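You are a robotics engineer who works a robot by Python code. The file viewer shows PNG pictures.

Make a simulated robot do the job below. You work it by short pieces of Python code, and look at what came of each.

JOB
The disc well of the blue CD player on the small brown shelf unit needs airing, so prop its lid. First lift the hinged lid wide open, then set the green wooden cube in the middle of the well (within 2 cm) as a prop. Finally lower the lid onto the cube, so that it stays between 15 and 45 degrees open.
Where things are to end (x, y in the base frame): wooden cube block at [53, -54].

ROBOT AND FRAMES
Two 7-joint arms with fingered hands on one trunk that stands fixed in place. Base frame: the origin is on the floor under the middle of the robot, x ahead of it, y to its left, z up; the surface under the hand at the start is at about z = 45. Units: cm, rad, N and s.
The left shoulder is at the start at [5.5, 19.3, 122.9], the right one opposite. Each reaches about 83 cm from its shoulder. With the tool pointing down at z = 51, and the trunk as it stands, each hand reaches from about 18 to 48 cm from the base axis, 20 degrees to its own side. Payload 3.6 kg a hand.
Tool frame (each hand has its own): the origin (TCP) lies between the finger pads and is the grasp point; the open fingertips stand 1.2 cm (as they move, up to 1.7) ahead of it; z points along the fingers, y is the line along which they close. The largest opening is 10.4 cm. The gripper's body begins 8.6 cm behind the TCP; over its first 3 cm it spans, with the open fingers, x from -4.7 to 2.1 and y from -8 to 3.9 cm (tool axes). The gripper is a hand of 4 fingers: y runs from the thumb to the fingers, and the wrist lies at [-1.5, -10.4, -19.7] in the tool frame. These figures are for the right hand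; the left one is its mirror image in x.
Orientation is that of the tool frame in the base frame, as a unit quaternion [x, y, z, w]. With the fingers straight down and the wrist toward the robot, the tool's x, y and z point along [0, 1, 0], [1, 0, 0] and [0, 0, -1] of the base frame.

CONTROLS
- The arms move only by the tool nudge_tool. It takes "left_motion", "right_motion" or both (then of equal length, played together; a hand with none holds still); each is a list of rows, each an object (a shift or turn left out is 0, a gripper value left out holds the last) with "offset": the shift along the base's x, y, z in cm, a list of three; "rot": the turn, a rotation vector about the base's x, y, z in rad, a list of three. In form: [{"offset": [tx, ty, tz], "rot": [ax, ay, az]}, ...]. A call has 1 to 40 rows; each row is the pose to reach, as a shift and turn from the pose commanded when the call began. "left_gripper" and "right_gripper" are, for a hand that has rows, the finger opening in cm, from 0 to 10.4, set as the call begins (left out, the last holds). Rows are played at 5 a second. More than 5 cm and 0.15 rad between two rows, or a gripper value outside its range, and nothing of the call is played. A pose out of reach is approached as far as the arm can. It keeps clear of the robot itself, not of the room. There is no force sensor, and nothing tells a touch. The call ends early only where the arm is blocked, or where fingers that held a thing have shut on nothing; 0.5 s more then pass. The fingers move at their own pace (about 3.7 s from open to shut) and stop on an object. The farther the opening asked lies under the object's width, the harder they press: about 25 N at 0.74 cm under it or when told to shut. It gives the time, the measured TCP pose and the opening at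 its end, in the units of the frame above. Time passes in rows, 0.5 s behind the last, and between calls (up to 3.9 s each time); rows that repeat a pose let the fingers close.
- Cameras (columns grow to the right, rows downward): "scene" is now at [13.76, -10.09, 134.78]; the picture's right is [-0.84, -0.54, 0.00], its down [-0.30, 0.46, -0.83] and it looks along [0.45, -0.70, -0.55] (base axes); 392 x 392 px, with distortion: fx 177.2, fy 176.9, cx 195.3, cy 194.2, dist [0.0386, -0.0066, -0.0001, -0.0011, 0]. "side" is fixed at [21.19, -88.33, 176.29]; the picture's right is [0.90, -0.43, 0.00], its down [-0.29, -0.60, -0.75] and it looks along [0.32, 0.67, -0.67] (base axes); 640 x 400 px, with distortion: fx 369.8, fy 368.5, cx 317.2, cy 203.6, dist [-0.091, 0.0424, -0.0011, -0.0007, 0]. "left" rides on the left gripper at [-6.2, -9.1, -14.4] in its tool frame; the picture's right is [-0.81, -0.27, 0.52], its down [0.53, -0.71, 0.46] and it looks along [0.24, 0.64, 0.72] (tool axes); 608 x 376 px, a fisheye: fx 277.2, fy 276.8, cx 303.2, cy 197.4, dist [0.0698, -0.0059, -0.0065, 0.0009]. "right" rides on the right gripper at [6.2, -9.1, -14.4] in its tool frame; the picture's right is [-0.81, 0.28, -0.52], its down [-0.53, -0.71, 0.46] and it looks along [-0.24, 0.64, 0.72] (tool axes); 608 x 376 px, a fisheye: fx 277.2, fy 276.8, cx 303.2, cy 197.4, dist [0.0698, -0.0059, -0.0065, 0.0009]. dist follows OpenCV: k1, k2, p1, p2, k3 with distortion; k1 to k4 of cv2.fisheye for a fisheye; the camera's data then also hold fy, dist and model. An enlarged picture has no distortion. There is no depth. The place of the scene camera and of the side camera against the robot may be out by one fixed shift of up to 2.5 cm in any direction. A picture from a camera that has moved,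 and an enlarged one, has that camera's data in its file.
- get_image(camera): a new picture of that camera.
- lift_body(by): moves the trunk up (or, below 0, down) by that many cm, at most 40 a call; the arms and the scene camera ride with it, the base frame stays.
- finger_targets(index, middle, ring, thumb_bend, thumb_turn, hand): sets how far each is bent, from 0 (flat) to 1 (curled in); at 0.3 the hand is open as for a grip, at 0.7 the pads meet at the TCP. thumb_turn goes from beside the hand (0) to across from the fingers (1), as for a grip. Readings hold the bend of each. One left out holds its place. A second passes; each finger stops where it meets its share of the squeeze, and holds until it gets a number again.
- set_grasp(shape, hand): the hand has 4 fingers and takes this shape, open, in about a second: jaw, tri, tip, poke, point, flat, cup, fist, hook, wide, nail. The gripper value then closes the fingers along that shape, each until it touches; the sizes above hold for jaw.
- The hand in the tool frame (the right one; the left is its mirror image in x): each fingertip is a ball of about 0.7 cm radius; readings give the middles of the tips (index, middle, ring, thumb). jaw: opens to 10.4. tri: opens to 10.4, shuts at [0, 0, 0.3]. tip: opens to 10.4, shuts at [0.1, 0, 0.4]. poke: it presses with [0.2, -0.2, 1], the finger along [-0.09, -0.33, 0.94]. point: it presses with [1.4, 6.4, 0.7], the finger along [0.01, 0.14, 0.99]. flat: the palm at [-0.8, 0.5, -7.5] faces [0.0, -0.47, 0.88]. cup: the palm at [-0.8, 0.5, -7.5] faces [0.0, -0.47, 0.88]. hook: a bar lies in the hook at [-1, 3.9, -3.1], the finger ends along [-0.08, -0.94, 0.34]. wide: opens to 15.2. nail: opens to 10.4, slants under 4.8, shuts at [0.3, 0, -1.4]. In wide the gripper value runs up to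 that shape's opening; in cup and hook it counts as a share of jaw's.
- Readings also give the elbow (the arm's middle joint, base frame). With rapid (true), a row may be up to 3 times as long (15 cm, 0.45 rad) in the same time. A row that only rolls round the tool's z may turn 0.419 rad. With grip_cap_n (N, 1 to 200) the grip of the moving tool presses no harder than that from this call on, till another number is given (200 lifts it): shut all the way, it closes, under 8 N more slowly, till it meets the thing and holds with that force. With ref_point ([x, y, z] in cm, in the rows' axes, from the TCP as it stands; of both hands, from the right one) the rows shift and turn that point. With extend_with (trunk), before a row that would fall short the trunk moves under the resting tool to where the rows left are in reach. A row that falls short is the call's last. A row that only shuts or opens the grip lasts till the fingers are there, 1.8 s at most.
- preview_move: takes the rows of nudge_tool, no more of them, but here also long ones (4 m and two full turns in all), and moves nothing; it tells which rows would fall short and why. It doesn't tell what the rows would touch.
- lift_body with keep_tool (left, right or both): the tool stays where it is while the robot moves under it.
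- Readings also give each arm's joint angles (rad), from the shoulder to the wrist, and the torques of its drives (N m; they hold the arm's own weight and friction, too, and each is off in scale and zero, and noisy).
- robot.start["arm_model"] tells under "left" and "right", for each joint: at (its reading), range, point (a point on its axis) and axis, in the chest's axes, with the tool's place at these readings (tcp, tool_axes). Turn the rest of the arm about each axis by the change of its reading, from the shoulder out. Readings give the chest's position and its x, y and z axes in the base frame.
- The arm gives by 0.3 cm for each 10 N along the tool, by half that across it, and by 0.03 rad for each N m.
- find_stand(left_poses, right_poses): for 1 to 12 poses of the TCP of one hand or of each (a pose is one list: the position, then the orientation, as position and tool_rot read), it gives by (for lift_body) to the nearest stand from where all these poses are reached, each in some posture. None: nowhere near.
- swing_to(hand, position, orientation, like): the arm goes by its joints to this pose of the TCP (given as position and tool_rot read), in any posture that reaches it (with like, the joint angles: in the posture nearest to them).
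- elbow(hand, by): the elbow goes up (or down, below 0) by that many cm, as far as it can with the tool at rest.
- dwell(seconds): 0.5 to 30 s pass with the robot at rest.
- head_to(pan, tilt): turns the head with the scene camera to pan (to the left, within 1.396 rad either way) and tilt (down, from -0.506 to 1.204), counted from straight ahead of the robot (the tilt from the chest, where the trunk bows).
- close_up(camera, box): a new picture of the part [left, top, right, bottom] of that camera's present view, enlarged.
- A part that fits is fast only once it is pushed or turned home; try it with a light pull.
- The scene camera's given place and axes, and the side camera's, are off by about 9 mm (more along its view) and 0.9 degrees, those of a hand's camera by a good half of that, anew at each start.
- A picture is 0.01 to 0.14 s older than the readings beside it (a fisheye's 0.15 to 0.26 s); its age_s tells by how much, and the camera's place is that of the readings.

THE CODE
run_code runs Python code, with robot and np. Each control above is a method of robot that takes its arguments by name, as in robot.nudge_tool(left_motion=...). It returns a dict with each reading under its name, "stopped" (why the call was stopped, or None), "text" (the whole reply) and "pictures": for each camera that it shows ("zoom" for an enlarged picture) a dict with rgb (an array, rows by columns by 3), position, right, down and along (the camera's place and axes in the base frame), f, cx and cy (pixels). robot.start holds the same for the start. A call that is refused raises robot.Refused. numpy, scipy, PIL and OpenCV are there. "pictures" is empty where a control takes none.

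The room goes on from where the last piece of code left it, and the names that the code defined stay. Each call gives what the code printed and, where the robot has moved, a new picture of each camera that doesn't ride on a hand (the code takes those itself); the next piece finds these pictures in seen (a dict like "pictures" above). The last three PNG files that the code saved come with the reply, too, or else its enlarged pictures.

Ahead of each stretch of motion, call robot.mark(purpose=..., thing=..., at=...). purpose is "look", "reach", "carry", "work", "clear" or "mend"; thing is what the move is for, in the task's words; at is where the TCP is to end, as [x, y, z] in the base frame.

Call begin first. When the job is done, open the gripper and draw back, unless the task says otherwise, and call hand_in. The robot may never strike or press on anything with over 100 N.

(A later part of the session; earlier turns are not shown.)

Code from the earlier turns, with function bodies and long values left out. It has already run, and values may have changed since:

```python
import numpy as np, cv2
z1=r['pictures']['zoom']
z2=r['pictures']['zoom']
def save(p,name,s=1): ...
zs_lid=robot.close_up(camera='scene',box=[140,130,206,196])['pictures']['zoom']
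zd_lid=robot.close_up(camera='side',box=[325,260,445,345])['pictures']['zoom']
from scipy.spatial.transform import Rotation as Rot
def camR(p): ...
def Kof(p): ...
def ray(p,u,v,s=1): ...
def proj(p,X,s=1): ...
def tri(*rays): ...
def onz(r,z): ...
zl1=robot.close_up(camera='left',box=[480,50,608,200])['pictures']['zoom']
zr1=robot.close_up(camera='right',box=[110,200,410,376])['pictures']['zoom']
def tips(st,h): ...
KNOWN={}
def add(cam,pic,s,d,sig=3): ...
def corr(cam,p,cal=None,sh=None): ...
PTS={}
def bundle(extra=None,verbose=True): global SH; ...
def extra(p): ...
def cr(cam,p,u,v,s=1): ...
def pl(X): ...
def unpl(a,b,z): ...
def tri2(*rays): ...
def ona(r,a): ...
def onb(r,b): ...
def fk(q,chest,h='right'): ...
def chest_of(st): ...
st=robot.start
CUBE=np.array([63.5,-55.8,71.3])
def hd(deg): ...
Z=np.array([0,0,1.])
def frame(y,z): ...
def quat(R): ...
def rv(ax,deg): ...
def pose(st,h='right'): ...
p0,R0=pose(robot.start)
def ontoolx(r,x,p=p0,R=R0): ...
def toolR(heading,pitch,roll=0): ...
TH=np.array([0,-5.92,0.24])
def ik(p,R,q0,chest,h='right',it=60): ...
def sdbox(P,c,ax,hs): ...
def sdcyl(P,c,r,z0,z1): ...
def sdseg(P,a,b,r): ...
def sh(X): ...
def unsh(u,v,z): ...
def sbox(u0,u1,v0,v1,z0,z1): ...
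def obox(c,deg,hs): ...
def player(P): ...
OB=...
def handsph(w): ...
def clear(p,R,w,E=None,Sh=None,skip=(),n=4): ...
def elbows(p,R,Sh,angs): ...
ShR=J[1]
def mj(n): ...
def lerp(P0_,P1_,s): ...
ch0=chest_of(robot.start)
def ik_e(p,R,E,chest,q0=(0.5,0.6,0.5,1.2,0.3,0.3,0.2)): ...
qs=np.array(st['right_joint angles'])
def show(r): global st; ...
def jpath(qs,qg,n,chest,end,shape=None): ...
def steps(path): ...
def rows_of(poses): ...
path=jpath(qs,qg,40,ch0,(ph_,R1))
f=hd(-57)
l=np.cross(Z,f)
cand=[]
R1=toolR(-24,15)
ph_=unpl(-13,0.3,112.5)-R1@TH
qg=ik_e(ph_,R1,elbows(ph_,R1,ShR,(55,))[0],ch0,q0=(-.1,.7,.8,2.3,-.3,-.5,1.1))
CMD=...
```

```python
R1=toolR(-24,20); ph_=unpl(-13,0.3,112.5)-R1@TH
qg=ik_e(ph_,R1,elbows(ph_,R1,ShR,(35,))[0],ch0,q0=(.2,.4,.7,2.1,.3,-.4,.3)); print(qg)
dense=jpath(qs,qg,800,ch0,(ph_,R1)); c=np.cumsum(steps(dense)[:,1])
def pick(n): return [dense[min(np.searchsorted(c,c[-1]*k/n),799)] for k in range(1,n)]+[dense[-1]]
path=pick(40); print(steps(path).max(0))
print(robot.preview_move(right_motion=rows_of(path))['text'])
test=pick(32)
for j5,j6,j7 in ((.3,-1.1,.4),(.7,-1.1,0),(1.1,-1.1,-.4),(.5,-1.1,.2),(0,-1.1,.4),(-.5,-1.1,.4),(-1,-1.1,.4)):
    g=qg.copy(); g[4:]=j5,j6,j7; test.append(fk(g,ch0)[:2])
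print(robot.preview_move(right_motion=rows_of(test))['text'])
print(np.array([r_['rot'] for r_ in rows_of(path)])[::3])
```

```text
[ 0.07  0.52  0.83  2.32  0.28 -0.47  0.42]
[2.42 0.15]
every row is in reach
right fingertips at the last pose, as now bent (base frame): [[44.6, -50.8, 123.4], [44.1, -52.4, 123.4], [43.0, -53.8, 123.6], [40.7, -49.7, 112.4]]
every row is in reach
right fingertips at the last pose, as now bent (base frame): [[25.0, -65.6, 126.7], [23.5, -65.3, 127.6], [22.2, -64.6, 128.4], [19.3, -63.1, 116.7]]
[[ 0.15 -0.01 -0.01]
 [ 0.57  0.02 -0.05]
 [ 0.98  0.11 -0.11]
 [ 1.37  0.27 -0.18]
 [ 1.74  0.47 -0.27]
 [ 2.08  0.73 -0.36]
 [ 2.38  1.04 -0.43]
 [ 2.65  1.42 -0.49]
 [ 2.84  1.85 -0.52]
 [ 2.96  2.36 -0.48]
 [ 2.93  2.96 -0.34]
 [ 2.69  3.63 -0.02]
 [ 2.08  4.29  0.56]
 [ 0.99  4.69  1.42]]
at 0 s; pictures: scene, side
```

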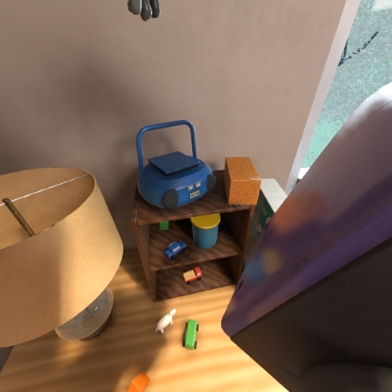

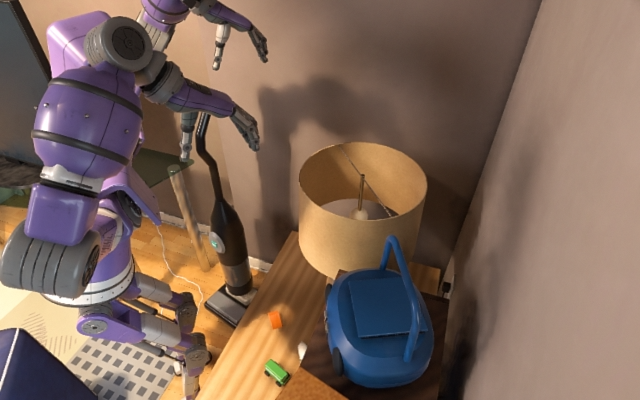

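```python
def go(path,grip=None,check=True,**kw):
    global CMD
    rows=rows_of(path)
    if check:
        t=robot.preview_move(right_motion=rows)['text']
        if not t.startswith('every row'): print('PREVIEW',t); return None
    if grip is not None: kw['right_gripper']=float(grip)
    r=robot.nudge_tool(right_motion=rows,**kw)
    CMD=[path[-1][0].copy(),path[-1][1].copy()]; show(r)
    if r['stopped']: print(r['text'])
    return r
robot.mark(purpose='reach',thing='hinged lid of the CD player',at=[float(x) for x in ph_])
try: r=go(path)
except robot.Refused as e:
    print('refused',e); pp=pick(46); r=go(pp[:23])
    if r and not r['stopped']: r=go(pp[23:])
print([pl(t) for t in tips(r,'right')])
hr1=robot.get_image(camera='right')['pictures']['right']; save(hr1,'a.png',2)
sd1=robot.close_up(camera='side',box=[250,230,450,355])['pictures']['zoom']; save(sd1,'b.png',2)
sc1=robot.close_up(camera='scene',box=[130,110,230,210])['pictures']['zoom']; save(sc1,'c.png',2.5)
st1=r
```

```text
stopped None t 8.5 pos [ 42.41 -50.38 118.09] err [ 0.11  0.01 -0.06] [-0.   -0.23  0.32] w 10.36
 q [0.145, 0.463, 0.836, 2.307, 0.428, -0.49, 0.218] tau [2.93, 8.03, 3.4, 2.72, -0.02, 1.04, 0.02] elbow [1.14, -34.89, 96.1] chest [3.63, -0.04, 123.69] bend [0.3, 0.3, 0.3, 0.3, 0.97]
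 tips [[0.65, 5.69, 0.28], [-1.16, 5.89, 0.43], [-2.81, 5.89, 0.04], [0.02, -5.9, 0.23]]
[array([ -8.88,   0.73, 123.35]), array([ -8.79,  -1.08, 123.48]), array([ -9.25,  -2.71, 123.61]), array([-12.88,   0.37, 112.46])]
at 8 s; pictures: scene, side, a.png, b.png, c.png
```

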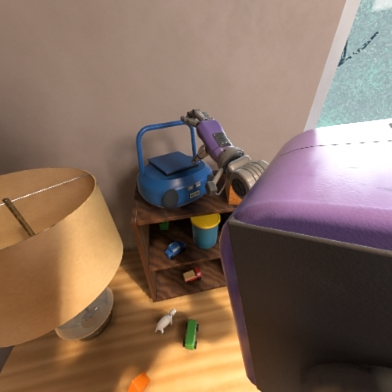

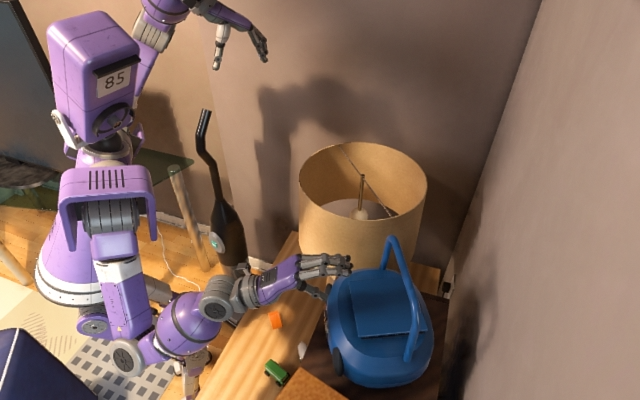

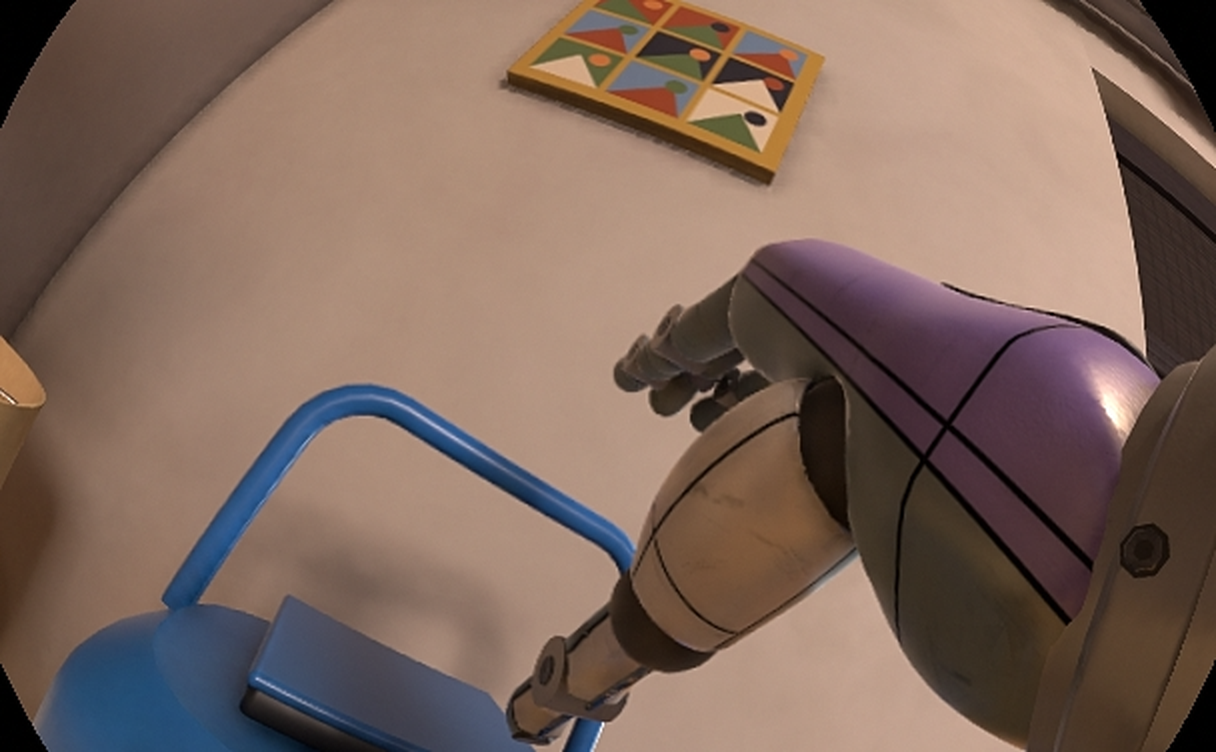

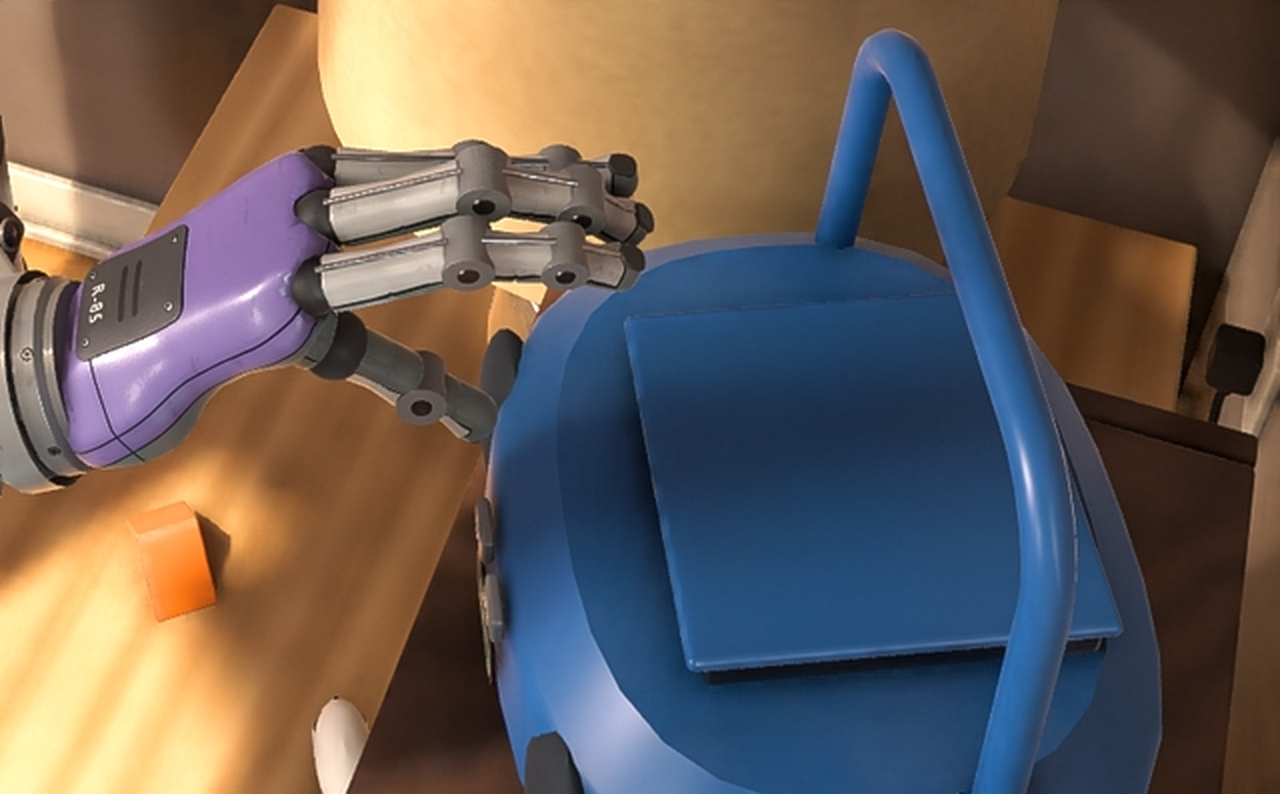

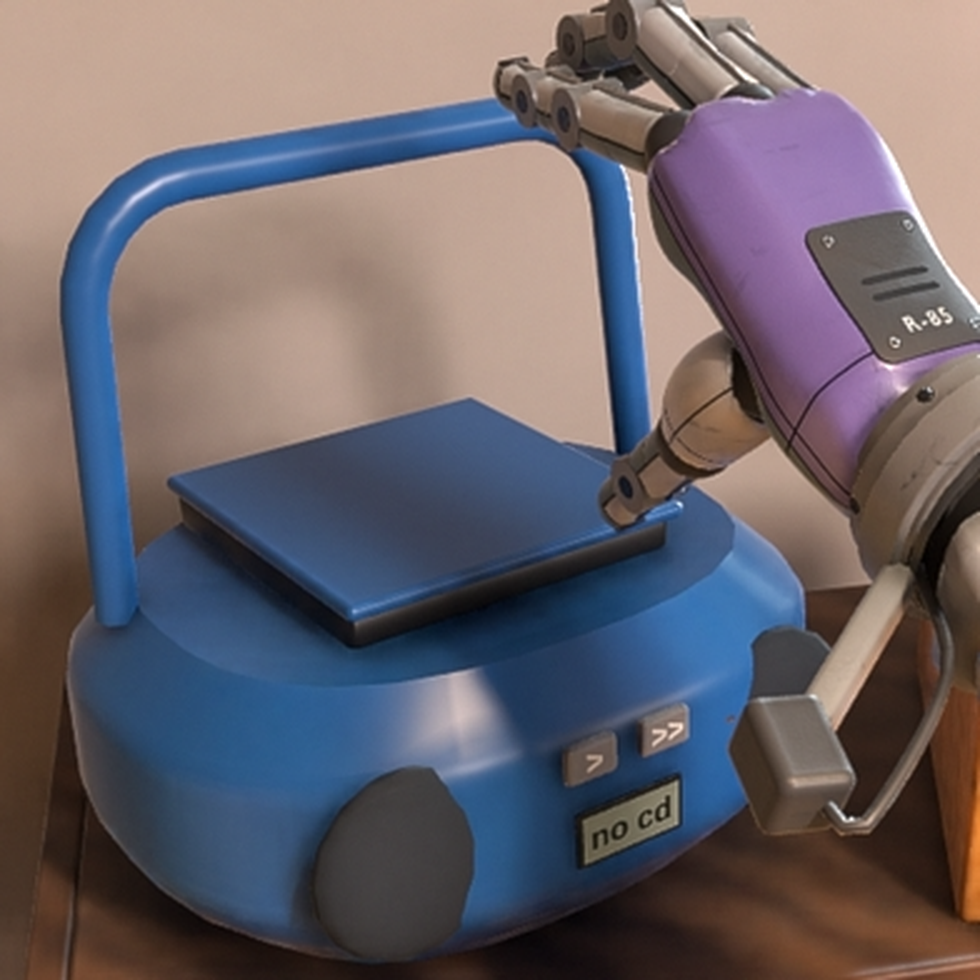

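```python
def mark_pts(p,cam,Xs,s,name,rad=None):
    im=cv2.resize(p['rgb'],None,fx=s,fy=s,interpolation=cv2.INTER_CUBIC); q=corr(cam,p)
    for X in Xs:
        uv=proj(q,X,s)[0]; c=tuple(int(round(x)) for x in uv); cv2.circle(im,c,2,(255,255,0),-1)
        if rad: cv2.circle(im,c,int(rad*q['f']*s/((X-q['position'])@q['along'])),(255,255,0),1)
    save(im,name)
sd1b=robot.close_up(camera='side',box=[300,245,372,310])['pictures']['zoom']; mark_pts(sd1b,'side',tips(st1,'right'),2,'a.png',.7)
sc1b=robot.close_up(camera='scene',box=[165,105,230,170])['pictures']['zoom']; mark_pts(sc1b,'scene',tips(st1,'right'),2.5,'b.png',.7)
hr1b=robot.close_up(camera='right',box=[110,280,300,376])['pictures']['zoom']; mark_pts(hr1b,'right',list(tips(st1,'right'))+[PTS[n] for n in ['lidFL','lidFR','lidBL','lidBR']],2,'c.png',.7)
```

```text
at 8 s; pictures: a.png, b.png, c.png
```

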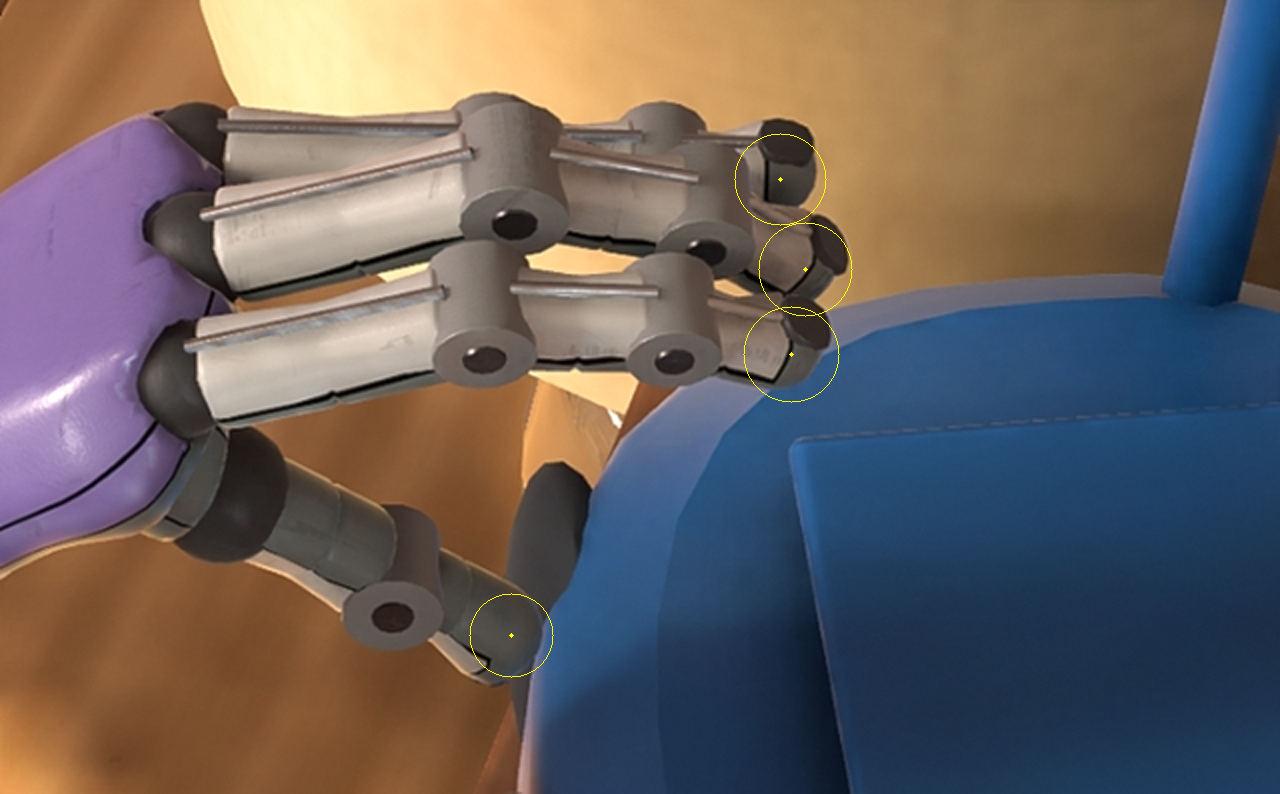

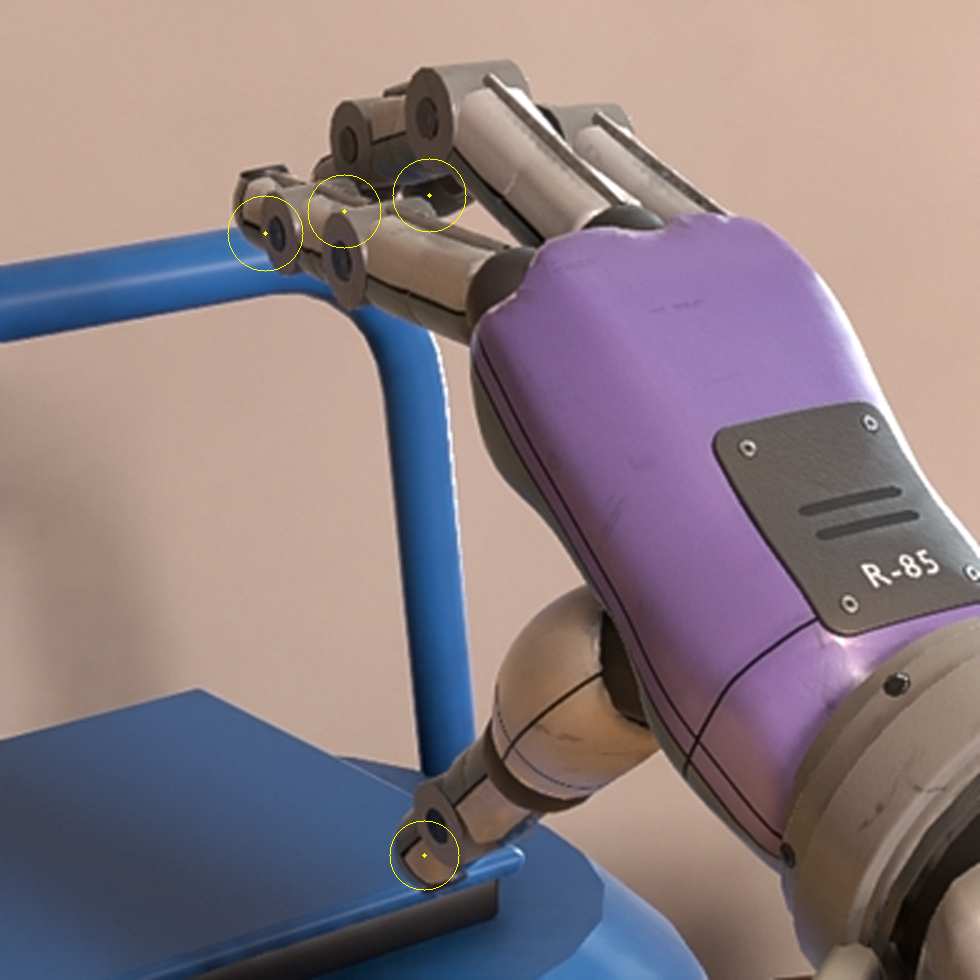

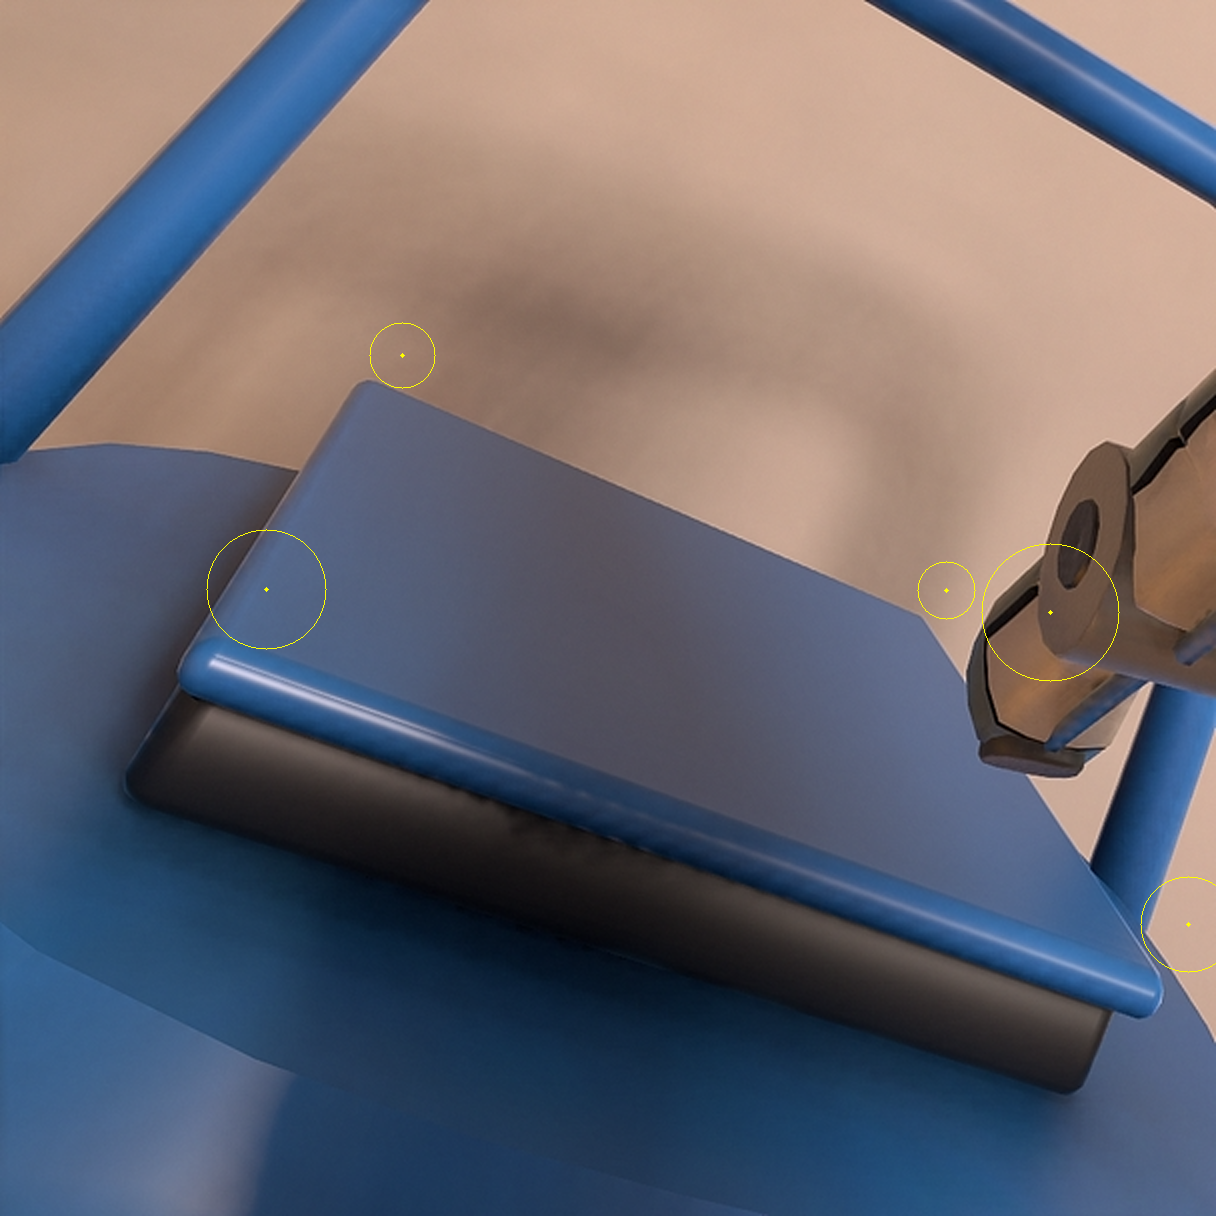

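```python
t1=tips(st1,'right')
for i in range(4): KNOWN['t1_%d'%i]=t1[i]
add('side',sd1b,2,{'t1_0':(778,168),'t1_1':(800,257),'t1_2':(781,347),'t1_3':(500,628)},4)
add('scene',sc1b,2.5,{'t1_0':(266,215),'t1_3':(426,848)},5)
add('right',hr1b,2,{'t1_3':(1038,678)},8)
add('right',hr1b,2,{'lidFL':(192,662),'lidFR':(1156,992),'lidBL':(366,388),'lidBR':(918,622)},4)
add('right',zr1,2,{'tr3':(690,795)},10)
bundle(extra)
LC=np.mean([PTS[n] for n in ['lidFL','lidFR','lidBL','lidBR']],0)
A=(PTS['lidBL']+PTS['lidBR']-PTS['lidFL']-PTS['lidFR']); A[2]=0; print('len',np.linalg.norm(A)/2); A/=np.linalg.norm(A); B=np.cross([0,0,1],A)
print(LC,np.degrees(np.arctan2(A[1],A[0])))
print('well FR base',tri(cr('scene',zs_lid,862,532,2.5),cr('side',zd_lid,418,728,2),cr('right',hr1b,1080,1092,2)),pl(tri(cr('scene',zs_lid,862,532,2.5),cr('side',zd_lid,418,728,2),cr('right',hr1b,1080,1092,2))[0]))
print('front: top',ona(cr('right',hr1b,700,808,2),-6.8),'bottom',ona(cr('right',hr1b,680,862,2),-7.0),'deck',ona(cr('right',hr1b,640,960,2),-6.4))
print('bar',tri2(cr('scene',z1,75,43),cr('scene',z1,140,33),cr('side',z2,362,70),cr('side',z2,392,158),cr('left',zl1,870,806,2),cr('right',hr1,500,470,2)))
print('thumb',pl(t1[3]),pl(tri(cr('side',sd1b,500,628,2),cr('scene',sc1b,426,848,2.5),cr('right',hr1b,1038,678,2))[0]))
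print('nail', pl(tri(cr('side',sd1b,497,682,2),cr('scene',sc1b,440,880,2.5),cr('right',hr1b,1030,762,2))[0]))
```

```text
boxBFR [ 23.38 -62.42  95.11] [0.2  0.56 0.6 ]
boxTBL [ 41.86 -75.03 104.45] [0.38 0.78 0.57]
boxTBR [ 33.27 -79.67 104.63] [0.28 0.83 0.56]
boxTFL [ 31.83 -57.75 104.98] [0.15 0.16 0.21]
boxTFR [ 23.46 -62.21 105.37] [0.15 0.49 0.43]
btn1 [ 41.54 -48.63 103.5 ] [0.1  0.11 0.13]
btn2 [ 40.53 -51.51 103.45] [0.1  0.11 0.13]
bus [ 31.71 -31.55  48.37] [0.28 0.24 0.73]
carW1 [ 47.73 -42.95  69.9 ] [0.52 0.49 1.03]
carW2 [ 46.34 -48.53  69.83] [0.5  0.57 1.04]
lampTop [ 70.5  -14.05 109.16] [0.45 0.21 0.41]
lidBL [ 61.92 -50.59 108.12] [0.28 0.16 0.11]
lidBR [ 57.29 -63.05 108.07] [0.12 0.12 0.1 ]
lidFL [ 48.72 -45.78 108.14] [0.11 0.09 0.08]
lidFR [ 44.14 -58.24 108.11] [0.09 0.11 0.08]
shBFL [ 53.76 -32.66  44.58] [0.26 0.22 0.63]
shMFL [ 53.08 -34.03  68.52] [0.42 0.31 0.71]
shMFR [ 25.04 -62.05  68.51] [0.19 0.51 0.71]
shTBL [ 74.85 -53.71  94.81] [0.27 0.19 0.24]
shTFL [ 53.74 -32.72  94.83] [0.2  0.15 0.22]
sheepH [ 42.23 -33.13  48.23] [0.41 0.4  1.38]
scene [ 0.24  0.31 -0.12] [-0.54 -0.76  0.66]
side [ 0.24 -0.18  0.16] [ 0.06 -0.4  -0.3 ]
left [-0.26 -0.11 -0.15] [ 0.11  0.06 -0.  ]
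right [ 0.44 -0.39  1.54] [-0.39 -0.23  0.35]
SH [-0.13  0.66 -0.85] cost 27.668742875284345
res left shMFL [ 0.47 -6.79]
len 14.02694761352727
[ 53.02 -54.42 108.11] -20.042575172471917
well FR base (array([ 44.78, -58.31, 106.51]), [0.01, 0.01, 0.01]) [ -6.4   -6.48 106.51]
front: top [ -6.8    0.55 108.32] bottom [ -7.     0.52 107.81] deck [ -6.4   0.2 106.5]
bar (array([  1.63,   0.  , 120.03]), [0.18, 0.01, 0.03, 0.05, 0.11, 0.11])
thumb [-13.13   0.3  112.46] [-13.16   0.3  112.45]
nail [-13.17  -0.08 111.69]
at 8 s; pictures: none, as the robot has not moved
```

```python
S0=PTS['shMFL'].copy()
TH=np.array([0.02,-5.9,0.23])
def thumb_pose(a,z,pitch,b=0,head=-22):
    R=toolR(head,pitch); return unpl(a,b,z)-R@TH,R
from scipy.interpolate import CubicSpline, PchipInterpolator
a0=pl(CMD[0]+CMD[1]@TH); print(a0)
path=[]
for s in mj(8):
    path.append(thumb_pose(a0[0]+(-8.4-a0[0])*s**1.2,a0[2]+(107.5-a0[2])*(1-(1-s)**1.3),20-5*s,a0[1]*(1-s),-24+2*s))
robot.mark(purpose='reach',thing='hinged lid of the CD player',at=[float(x) for x in path[-1][0]])
r=go(path); print([pl(t) for t in tips(r,'right')])
hr2=robot.close_up(camera='right',box=[190,270,340,376])['pictures']['zoom']; mark_pts(hr2,'right',[tips(r,'right')[3],PTS['lidFL'],PTS['lidFR']],1.6,'a.png',.7)
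sd2=robot.close_up(camera='side',box=[315,280,395,330])['pictures']['zoom']; mark_pts(sd2,'side',tips(r,'right'),2,'b.png',.7)
sc2=robot.close_up(camera='scene',box=[160,145,215,200])['pictures']['zoom']; mark_pts(sc2,'scene',tips(r,'right'),2.5,'c.png',.7)
```

```text
[-13.24   0.25 112.52]
stopped None t 10.6 pos [ 46.39 -51.94 113.09] err [ 0.06  0.11 -0.17] [-0.06 -0.18  0.19] w 10.34
 q [0.169, 0.454, 0.693, 2.056, 0.41, -0.143, 0.152] tau [4.24, 8.26, 4.03, 3.76, -0.12, 0.86, -0.01] elbow [1.66, -34.64, 96.06] chest [3.61, -0.05, 123.69] bend [0.3, 0.3, 0.3, 0.3, 0.97]
 tips [[0.65, 5.69, 0.28], [-1.16, 5.89, 0.43], [-2.81, 5.89, 0.04], [0.02, -5.9, 0.23]]
[array([ -5.33,   0.65, 118.52]), array([ -5.19,  -1.17, 118.67]), array([ -5.62,  -2.8 , 118.77]), array([ -8.36,   0.12, 107.33])]
at 11 s; pictures: scene, side, a.png, b.png, c.png
```

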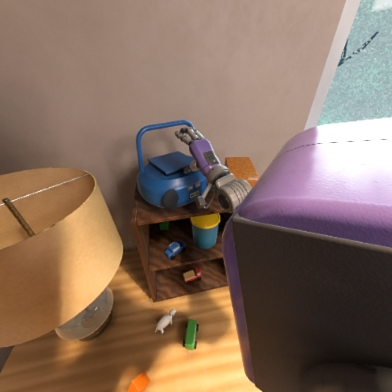

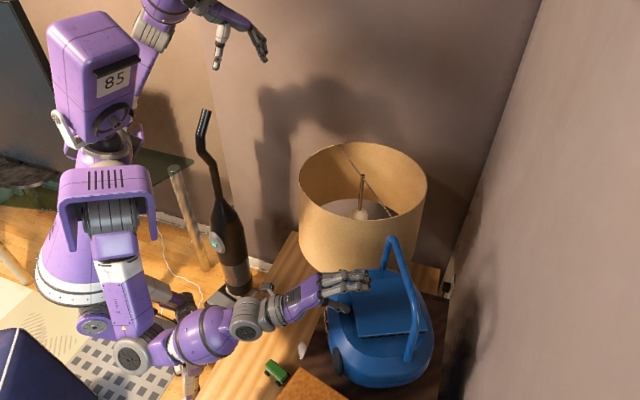

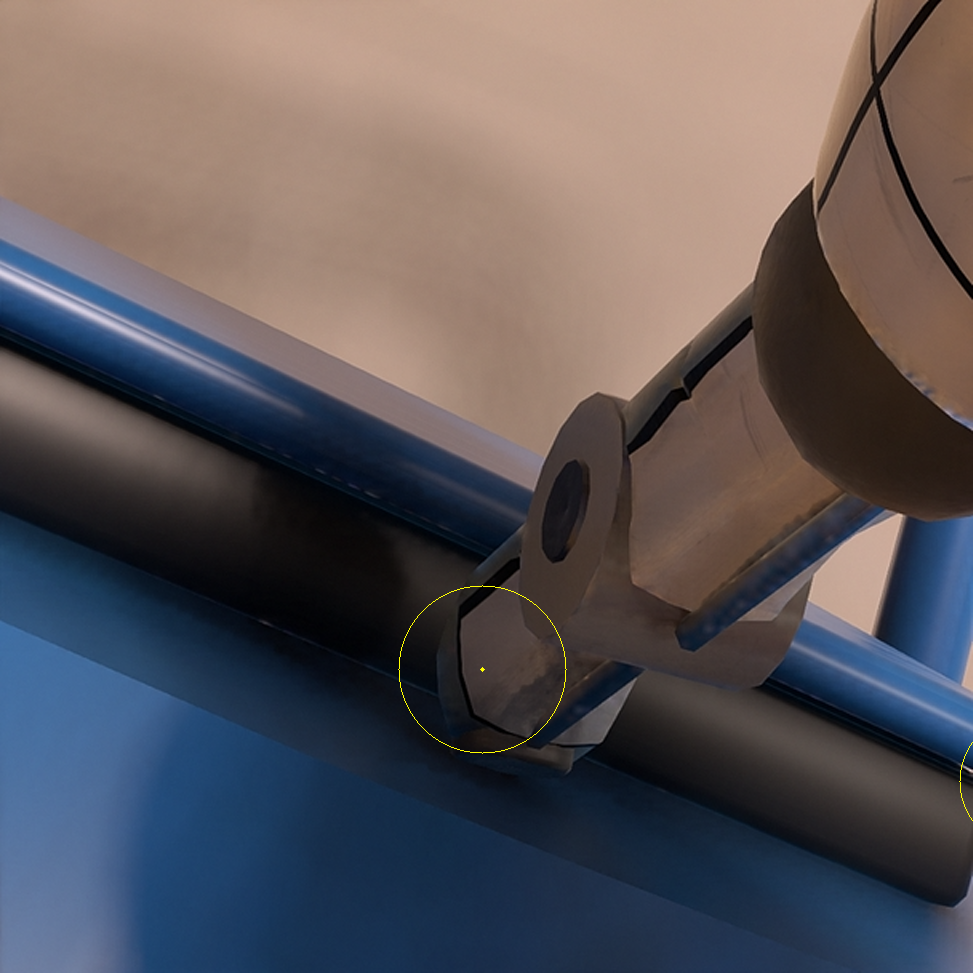

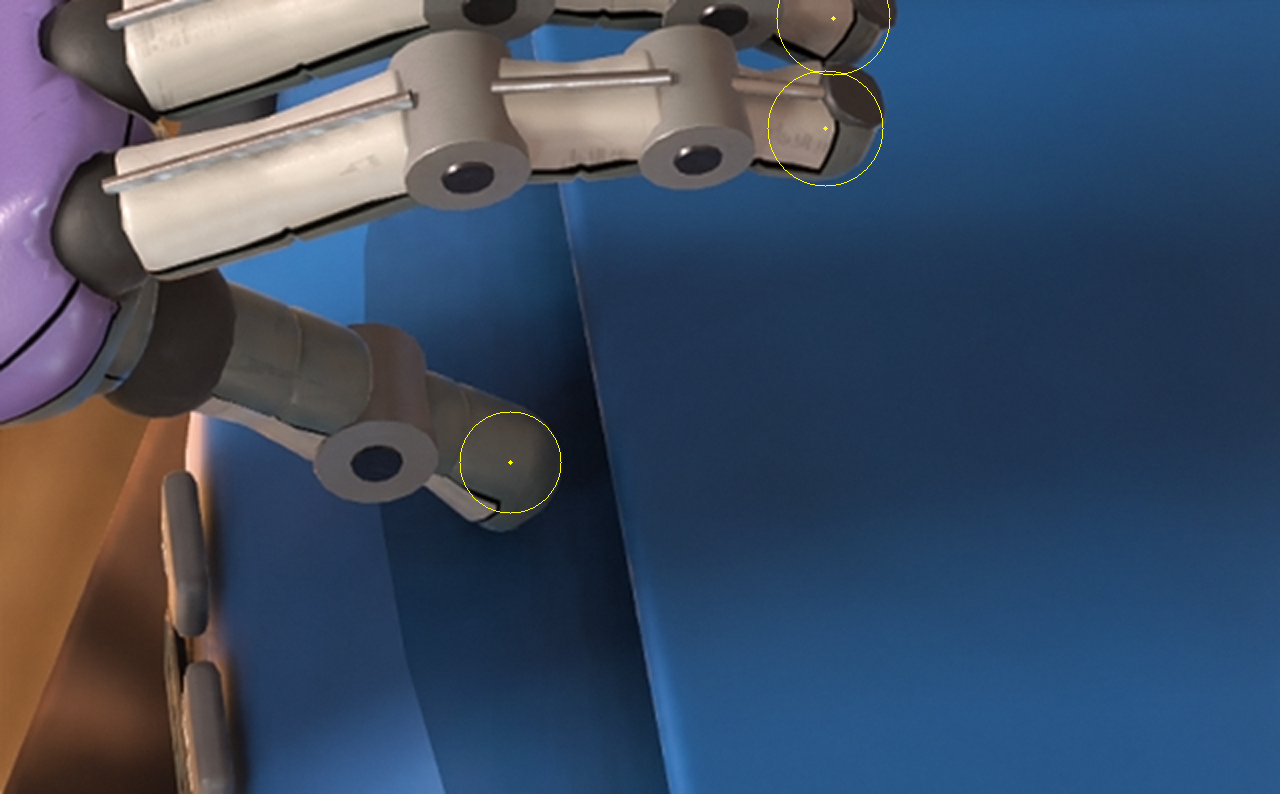

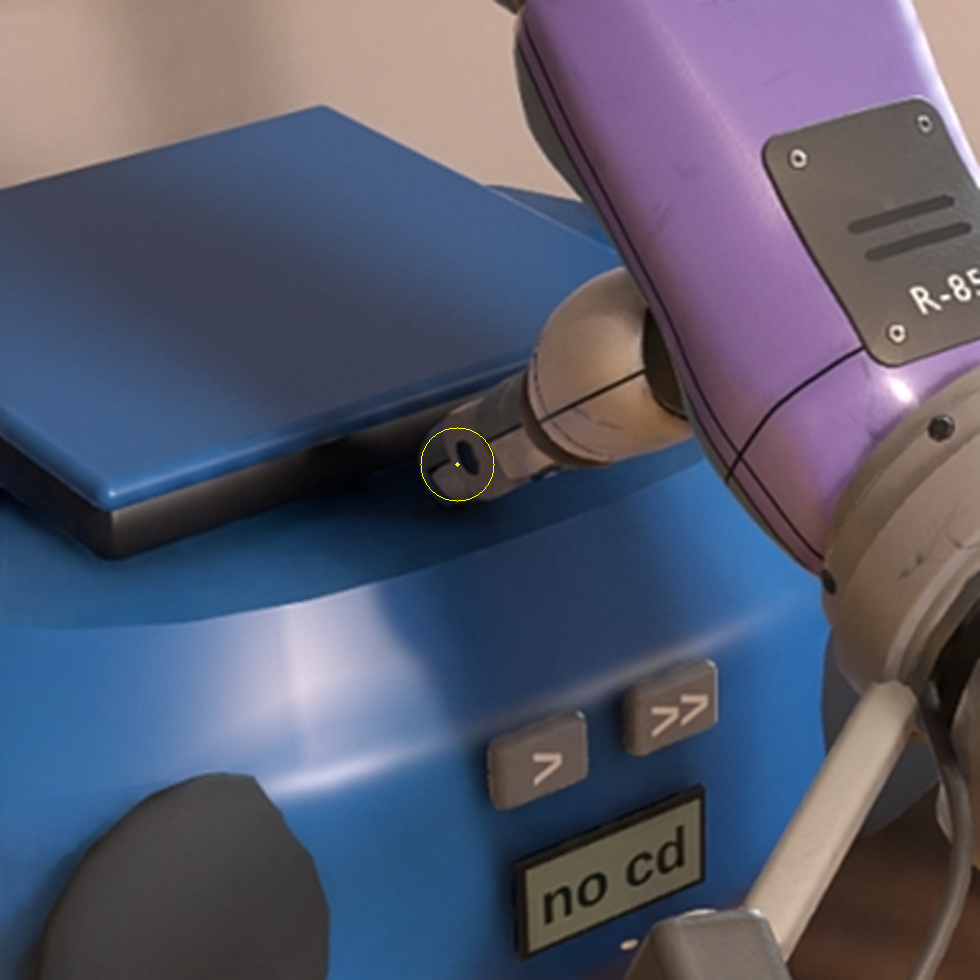

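```python
wp=[(-7.95,107.52),(-7.55,107.55),(-7.3,107.7),(-7.2,108.1),(-7.05,108.6),(-6.8,109.2),(-6.45,110),(-6.0,110.9),(-5.5,111.8),(-5.0,112.5)]
path=[thumb_pose(a,z,15) for a,z in wp]
robot.mark(purpose='work',thing='hinged lid of the CD player',at=[float(x) for x in path[-1][0]])
r=go(path); print([pl(t) for t in tips(r,'right')])
def look3():
    global hr,sd,sc
    hr=robot.get_image(camera='right')['pictures']['right']; save(hr,'a.png',2)
    sd=robot.close_up(camera='side',box=[300,230,460,350])['pictures']['zoom']; save(sd,'b.png',2)
    sc=robot.close_up(camera='scene',box=[130,110,230,210])['pictures']['zoom']; save(sc,'c.png',2.5)
look3()
```

```text
stopped None t 13.0 pos [ 49.51 -53.26 118.13] err [-0.01 -0.05 -0.13] [ 0.04 -0.03  0.26] w 9.94
 q [0.339, 0.559, 0.661, 2.005, 0.405, -0.284, 0.169] tau [6.36, 9.63, 3.6, 3.36, -0.06, 1.1, 0.01] elbow [6.54, -37.47, 97.32] chest [3.62, -0.05, 123.69] bend [0.3, 0.3, 0.3, 0.33, 0.97]
 tips [[0.65, 5.69, 0.28], [-1.16, 5.89, 0.43], [-2.81, 5.89, 0.04], [0.02, -5.9, 0.23]]
[array([ -1.93,   0.48, 123.55]), array([ -1.79,  -1.34, 123.71]), array([ -2.22,  -2.98, 123.81]), array([ -4.99,  -0.05, 112.37])]
at 13 s; pictures: scene, side, a.png, b.png, c.png
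```

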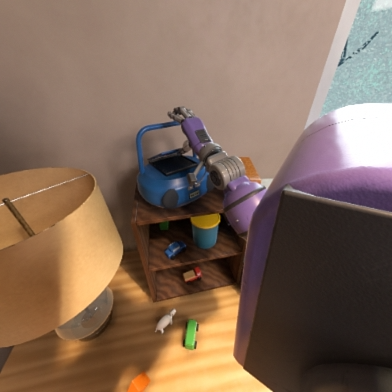

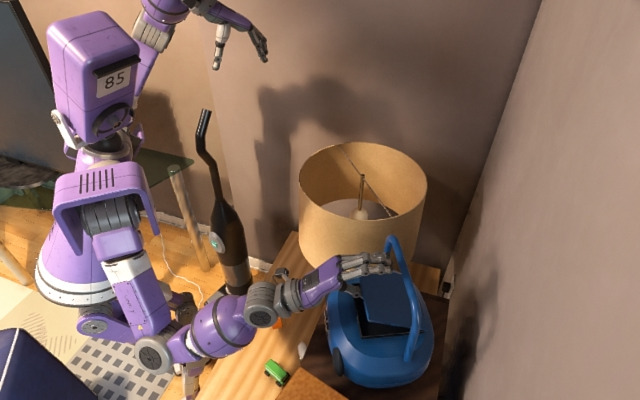

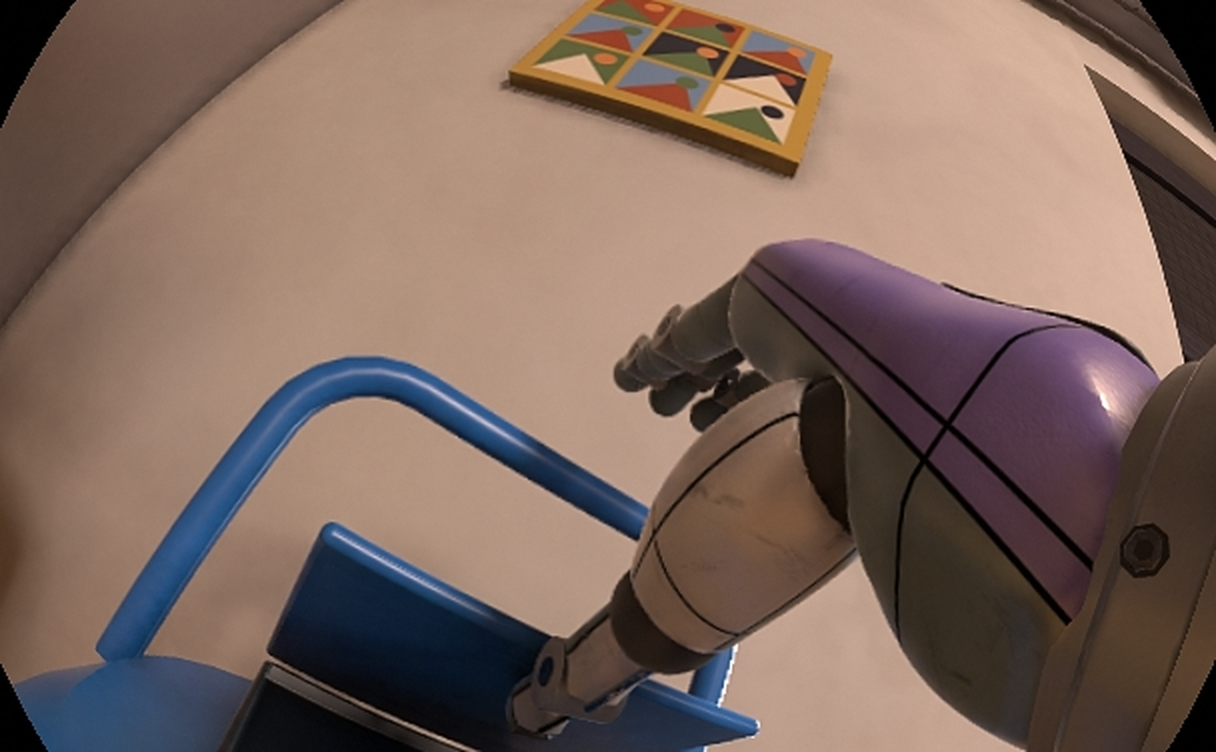

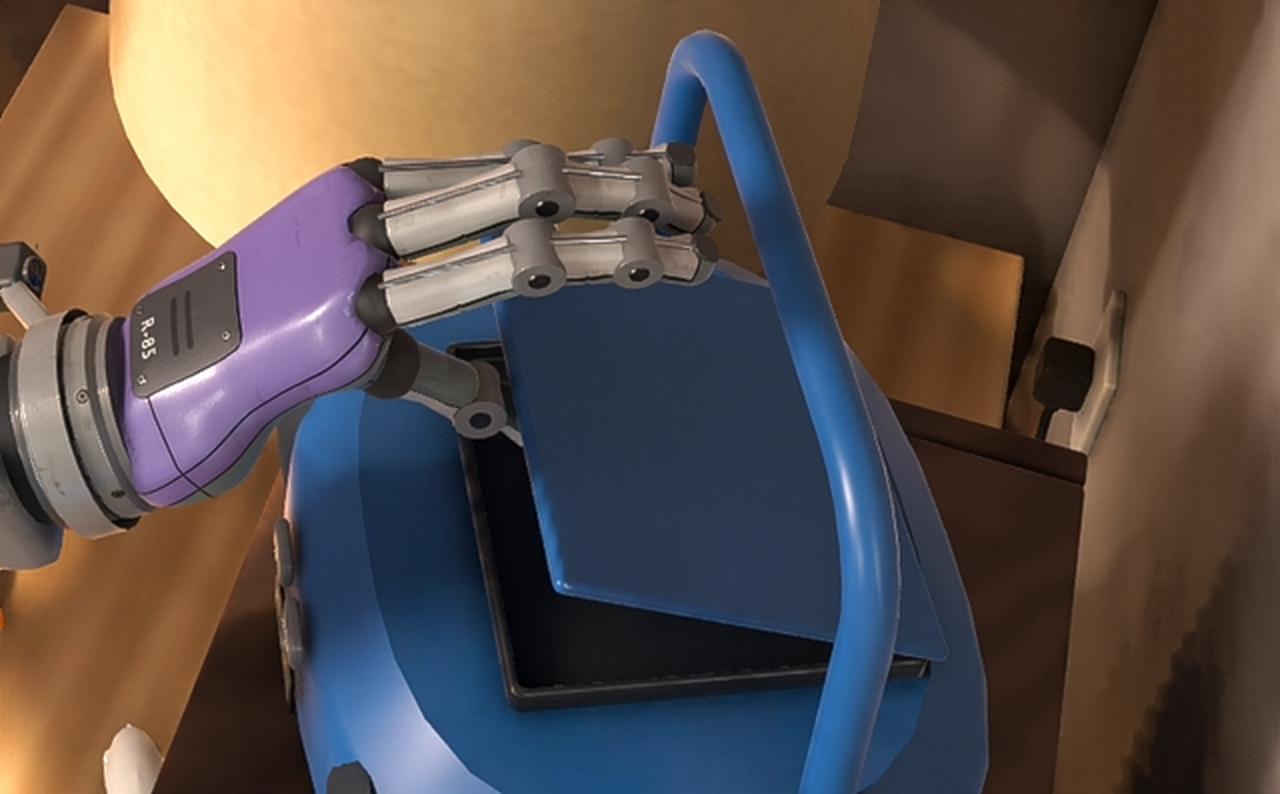

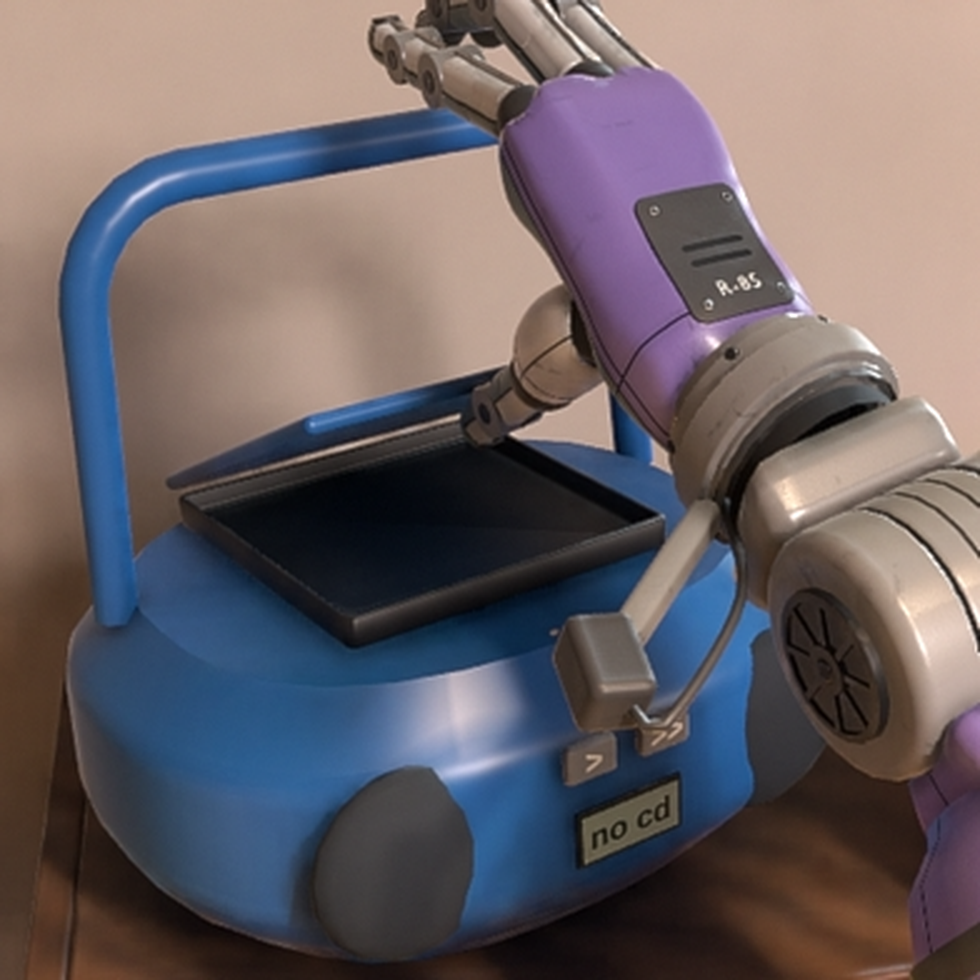

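```python
FL=pl(tri(cr('scene',sc,310,424,2.5),cr('right',hr,328,531,2))[0]); FR=pl(tri(cr('side',sd,558,586,2),cr('right',hr,757,728,2))[0]); print(FL,FR,onb(cr('side',sd,558,586,2),-6.63),onb(cr('side',sd,945,655,2),-6.63),onb(cr('scene',sc,168,484,2.5),6.63))
HG=np.array([7.0,108.08])
def ang(P): return np.degrees(np.arctan2(P[2]-HG[1],HG[0]-P[0])),np.hypot(P[2]-HG[1],HG[0]-P[0])
print(ang(FL),ang(FR))
def lidpt(th,r,n):
    t=np.radians(th); return HG[0]-r*np.cos(t)+n*np.sin(t),HG[1]+r*np.sin(t)+n*np.cos(t)
def lidco(P,th):
    t=np.radians(th); d=np.array([P[0]-HG[0],P[2]-HG[1]]); return d@[-np.cos(t),np.sin(t)],d@[np.sin(t),np.cos(t)]
print(lidco(pl(tips(st,'right')[3]),ang(FR)[0]))
OB['handle']=lambda P: np.minimum.reduce([sdseg(P,unpl(1.7,-9,120.0),unpl(1.7,9,120.0),.85),sdseg(P,unpl(1.9,-11.1,106),unpl(1.8,-10,119),.85),sdseg(P,unpl(1.9,11.1,106),unpl(1.8,10,119),.85)])
th0=ang(FR)[0]
path=[thumb_pose(*lidpt(th0+(55-th0)*s,12.7-2.2*s,-0.95),15-3*s) for s in mj(10)]
E=np.array(st['right_elbow'])
for p,R in path[::3]: print(pl(p+R@TH),clear(p,R,10.4,elbows(p,R,ShR,(30,))[0],ShR))
```

```text
[ -5.49   6.46 114.11] [ -5.72  -6.78 114.18] [ -5.68  -6.63 113.9 ] [  7.    -6.63 107.99] [  7.15   6.63 107.94]
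(np.float64(25.754481645188655), np.float64(13.873078314315139)) (np.float64(25.61356738113293), np.float64(14.108721267022618))
(np.float64(12.67113800116306), np.float64(-1.3159070159664292))
[ -4.74   0.   112.86] [(3.6, 'handle', 'index'), (5.1, 'player', 'thumb'), (8.6, 'diaper', 'elbow'), (8.9, 'box', 'wrist')]
[ -3.21   0.   114.31] [(4.4, 'handle', 'index'), (6.6, 'player', 'thumb'), (7.6, 'diaper', 'elbow'), (9.0, 'box', 'wrist')]
[ -0.96  -0.   115.69] [(3.4, 'handle', 'thumb'), (6.8, 'diaper', 'elbow'), (7.8, 'box', 'fore'), (7.9, 'player', 'thumb')]
[  0.2   -0.   116.14] [(2.4, 'handle', 'thumb'), (6.7, 'diaper', 'elbow'), (7.1, 'box', 'fore'), (8.1, 'player', 'cam')]
at 13 s; pictures: none, as the robot has not moved
```

```python
path=[thumb_pose(*lidpt(th0+(55-th0)*s,12.7-2.2*s,-1.2+0.2*s),15-3*s) for s in mj(10)]
robot.mark(purpose='work',thing='hinged lid of the CD player',at=[float(x) for x in path[-1][0]])
r=go(path); print([pl(t) for t in tips(r,'right')]); look3()
```

```text
stopped None t 15.2 pos [ 54.06 -54.85 121.84] err [-0.03  0.01 -0.09] [-0.13  0.24 -0.06] w 9.4
 q [0.538, 0.637, 0.555, 1.841, 0.382, -0.255, 0.162] tau [8.45, 10.56, 3.24, 3.41, -0.09, 1.06, 0.03] elbow [11.37, -39.09, 99.43] chest [3.63, -0.06, 123.69] bend [0.3, 0.3, 0.3, 0.38, 0.97]
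 tips [[0.65, 5.69, 0.28], [-1.16, 5.89, 0.43], [-2.81, 5.89, 0.04], [0.02, -5.67, 0.12]]
[array([  2.62,   0.57, 127.34]), array([  2.75,  -1.25, 127.51]), array([  2.31,  -2.88, 127.6 ]), array([  0.05,  -0.01, 116.27])]
at 16 s; pictures: scene, side, a.png, b.png, c.png
```

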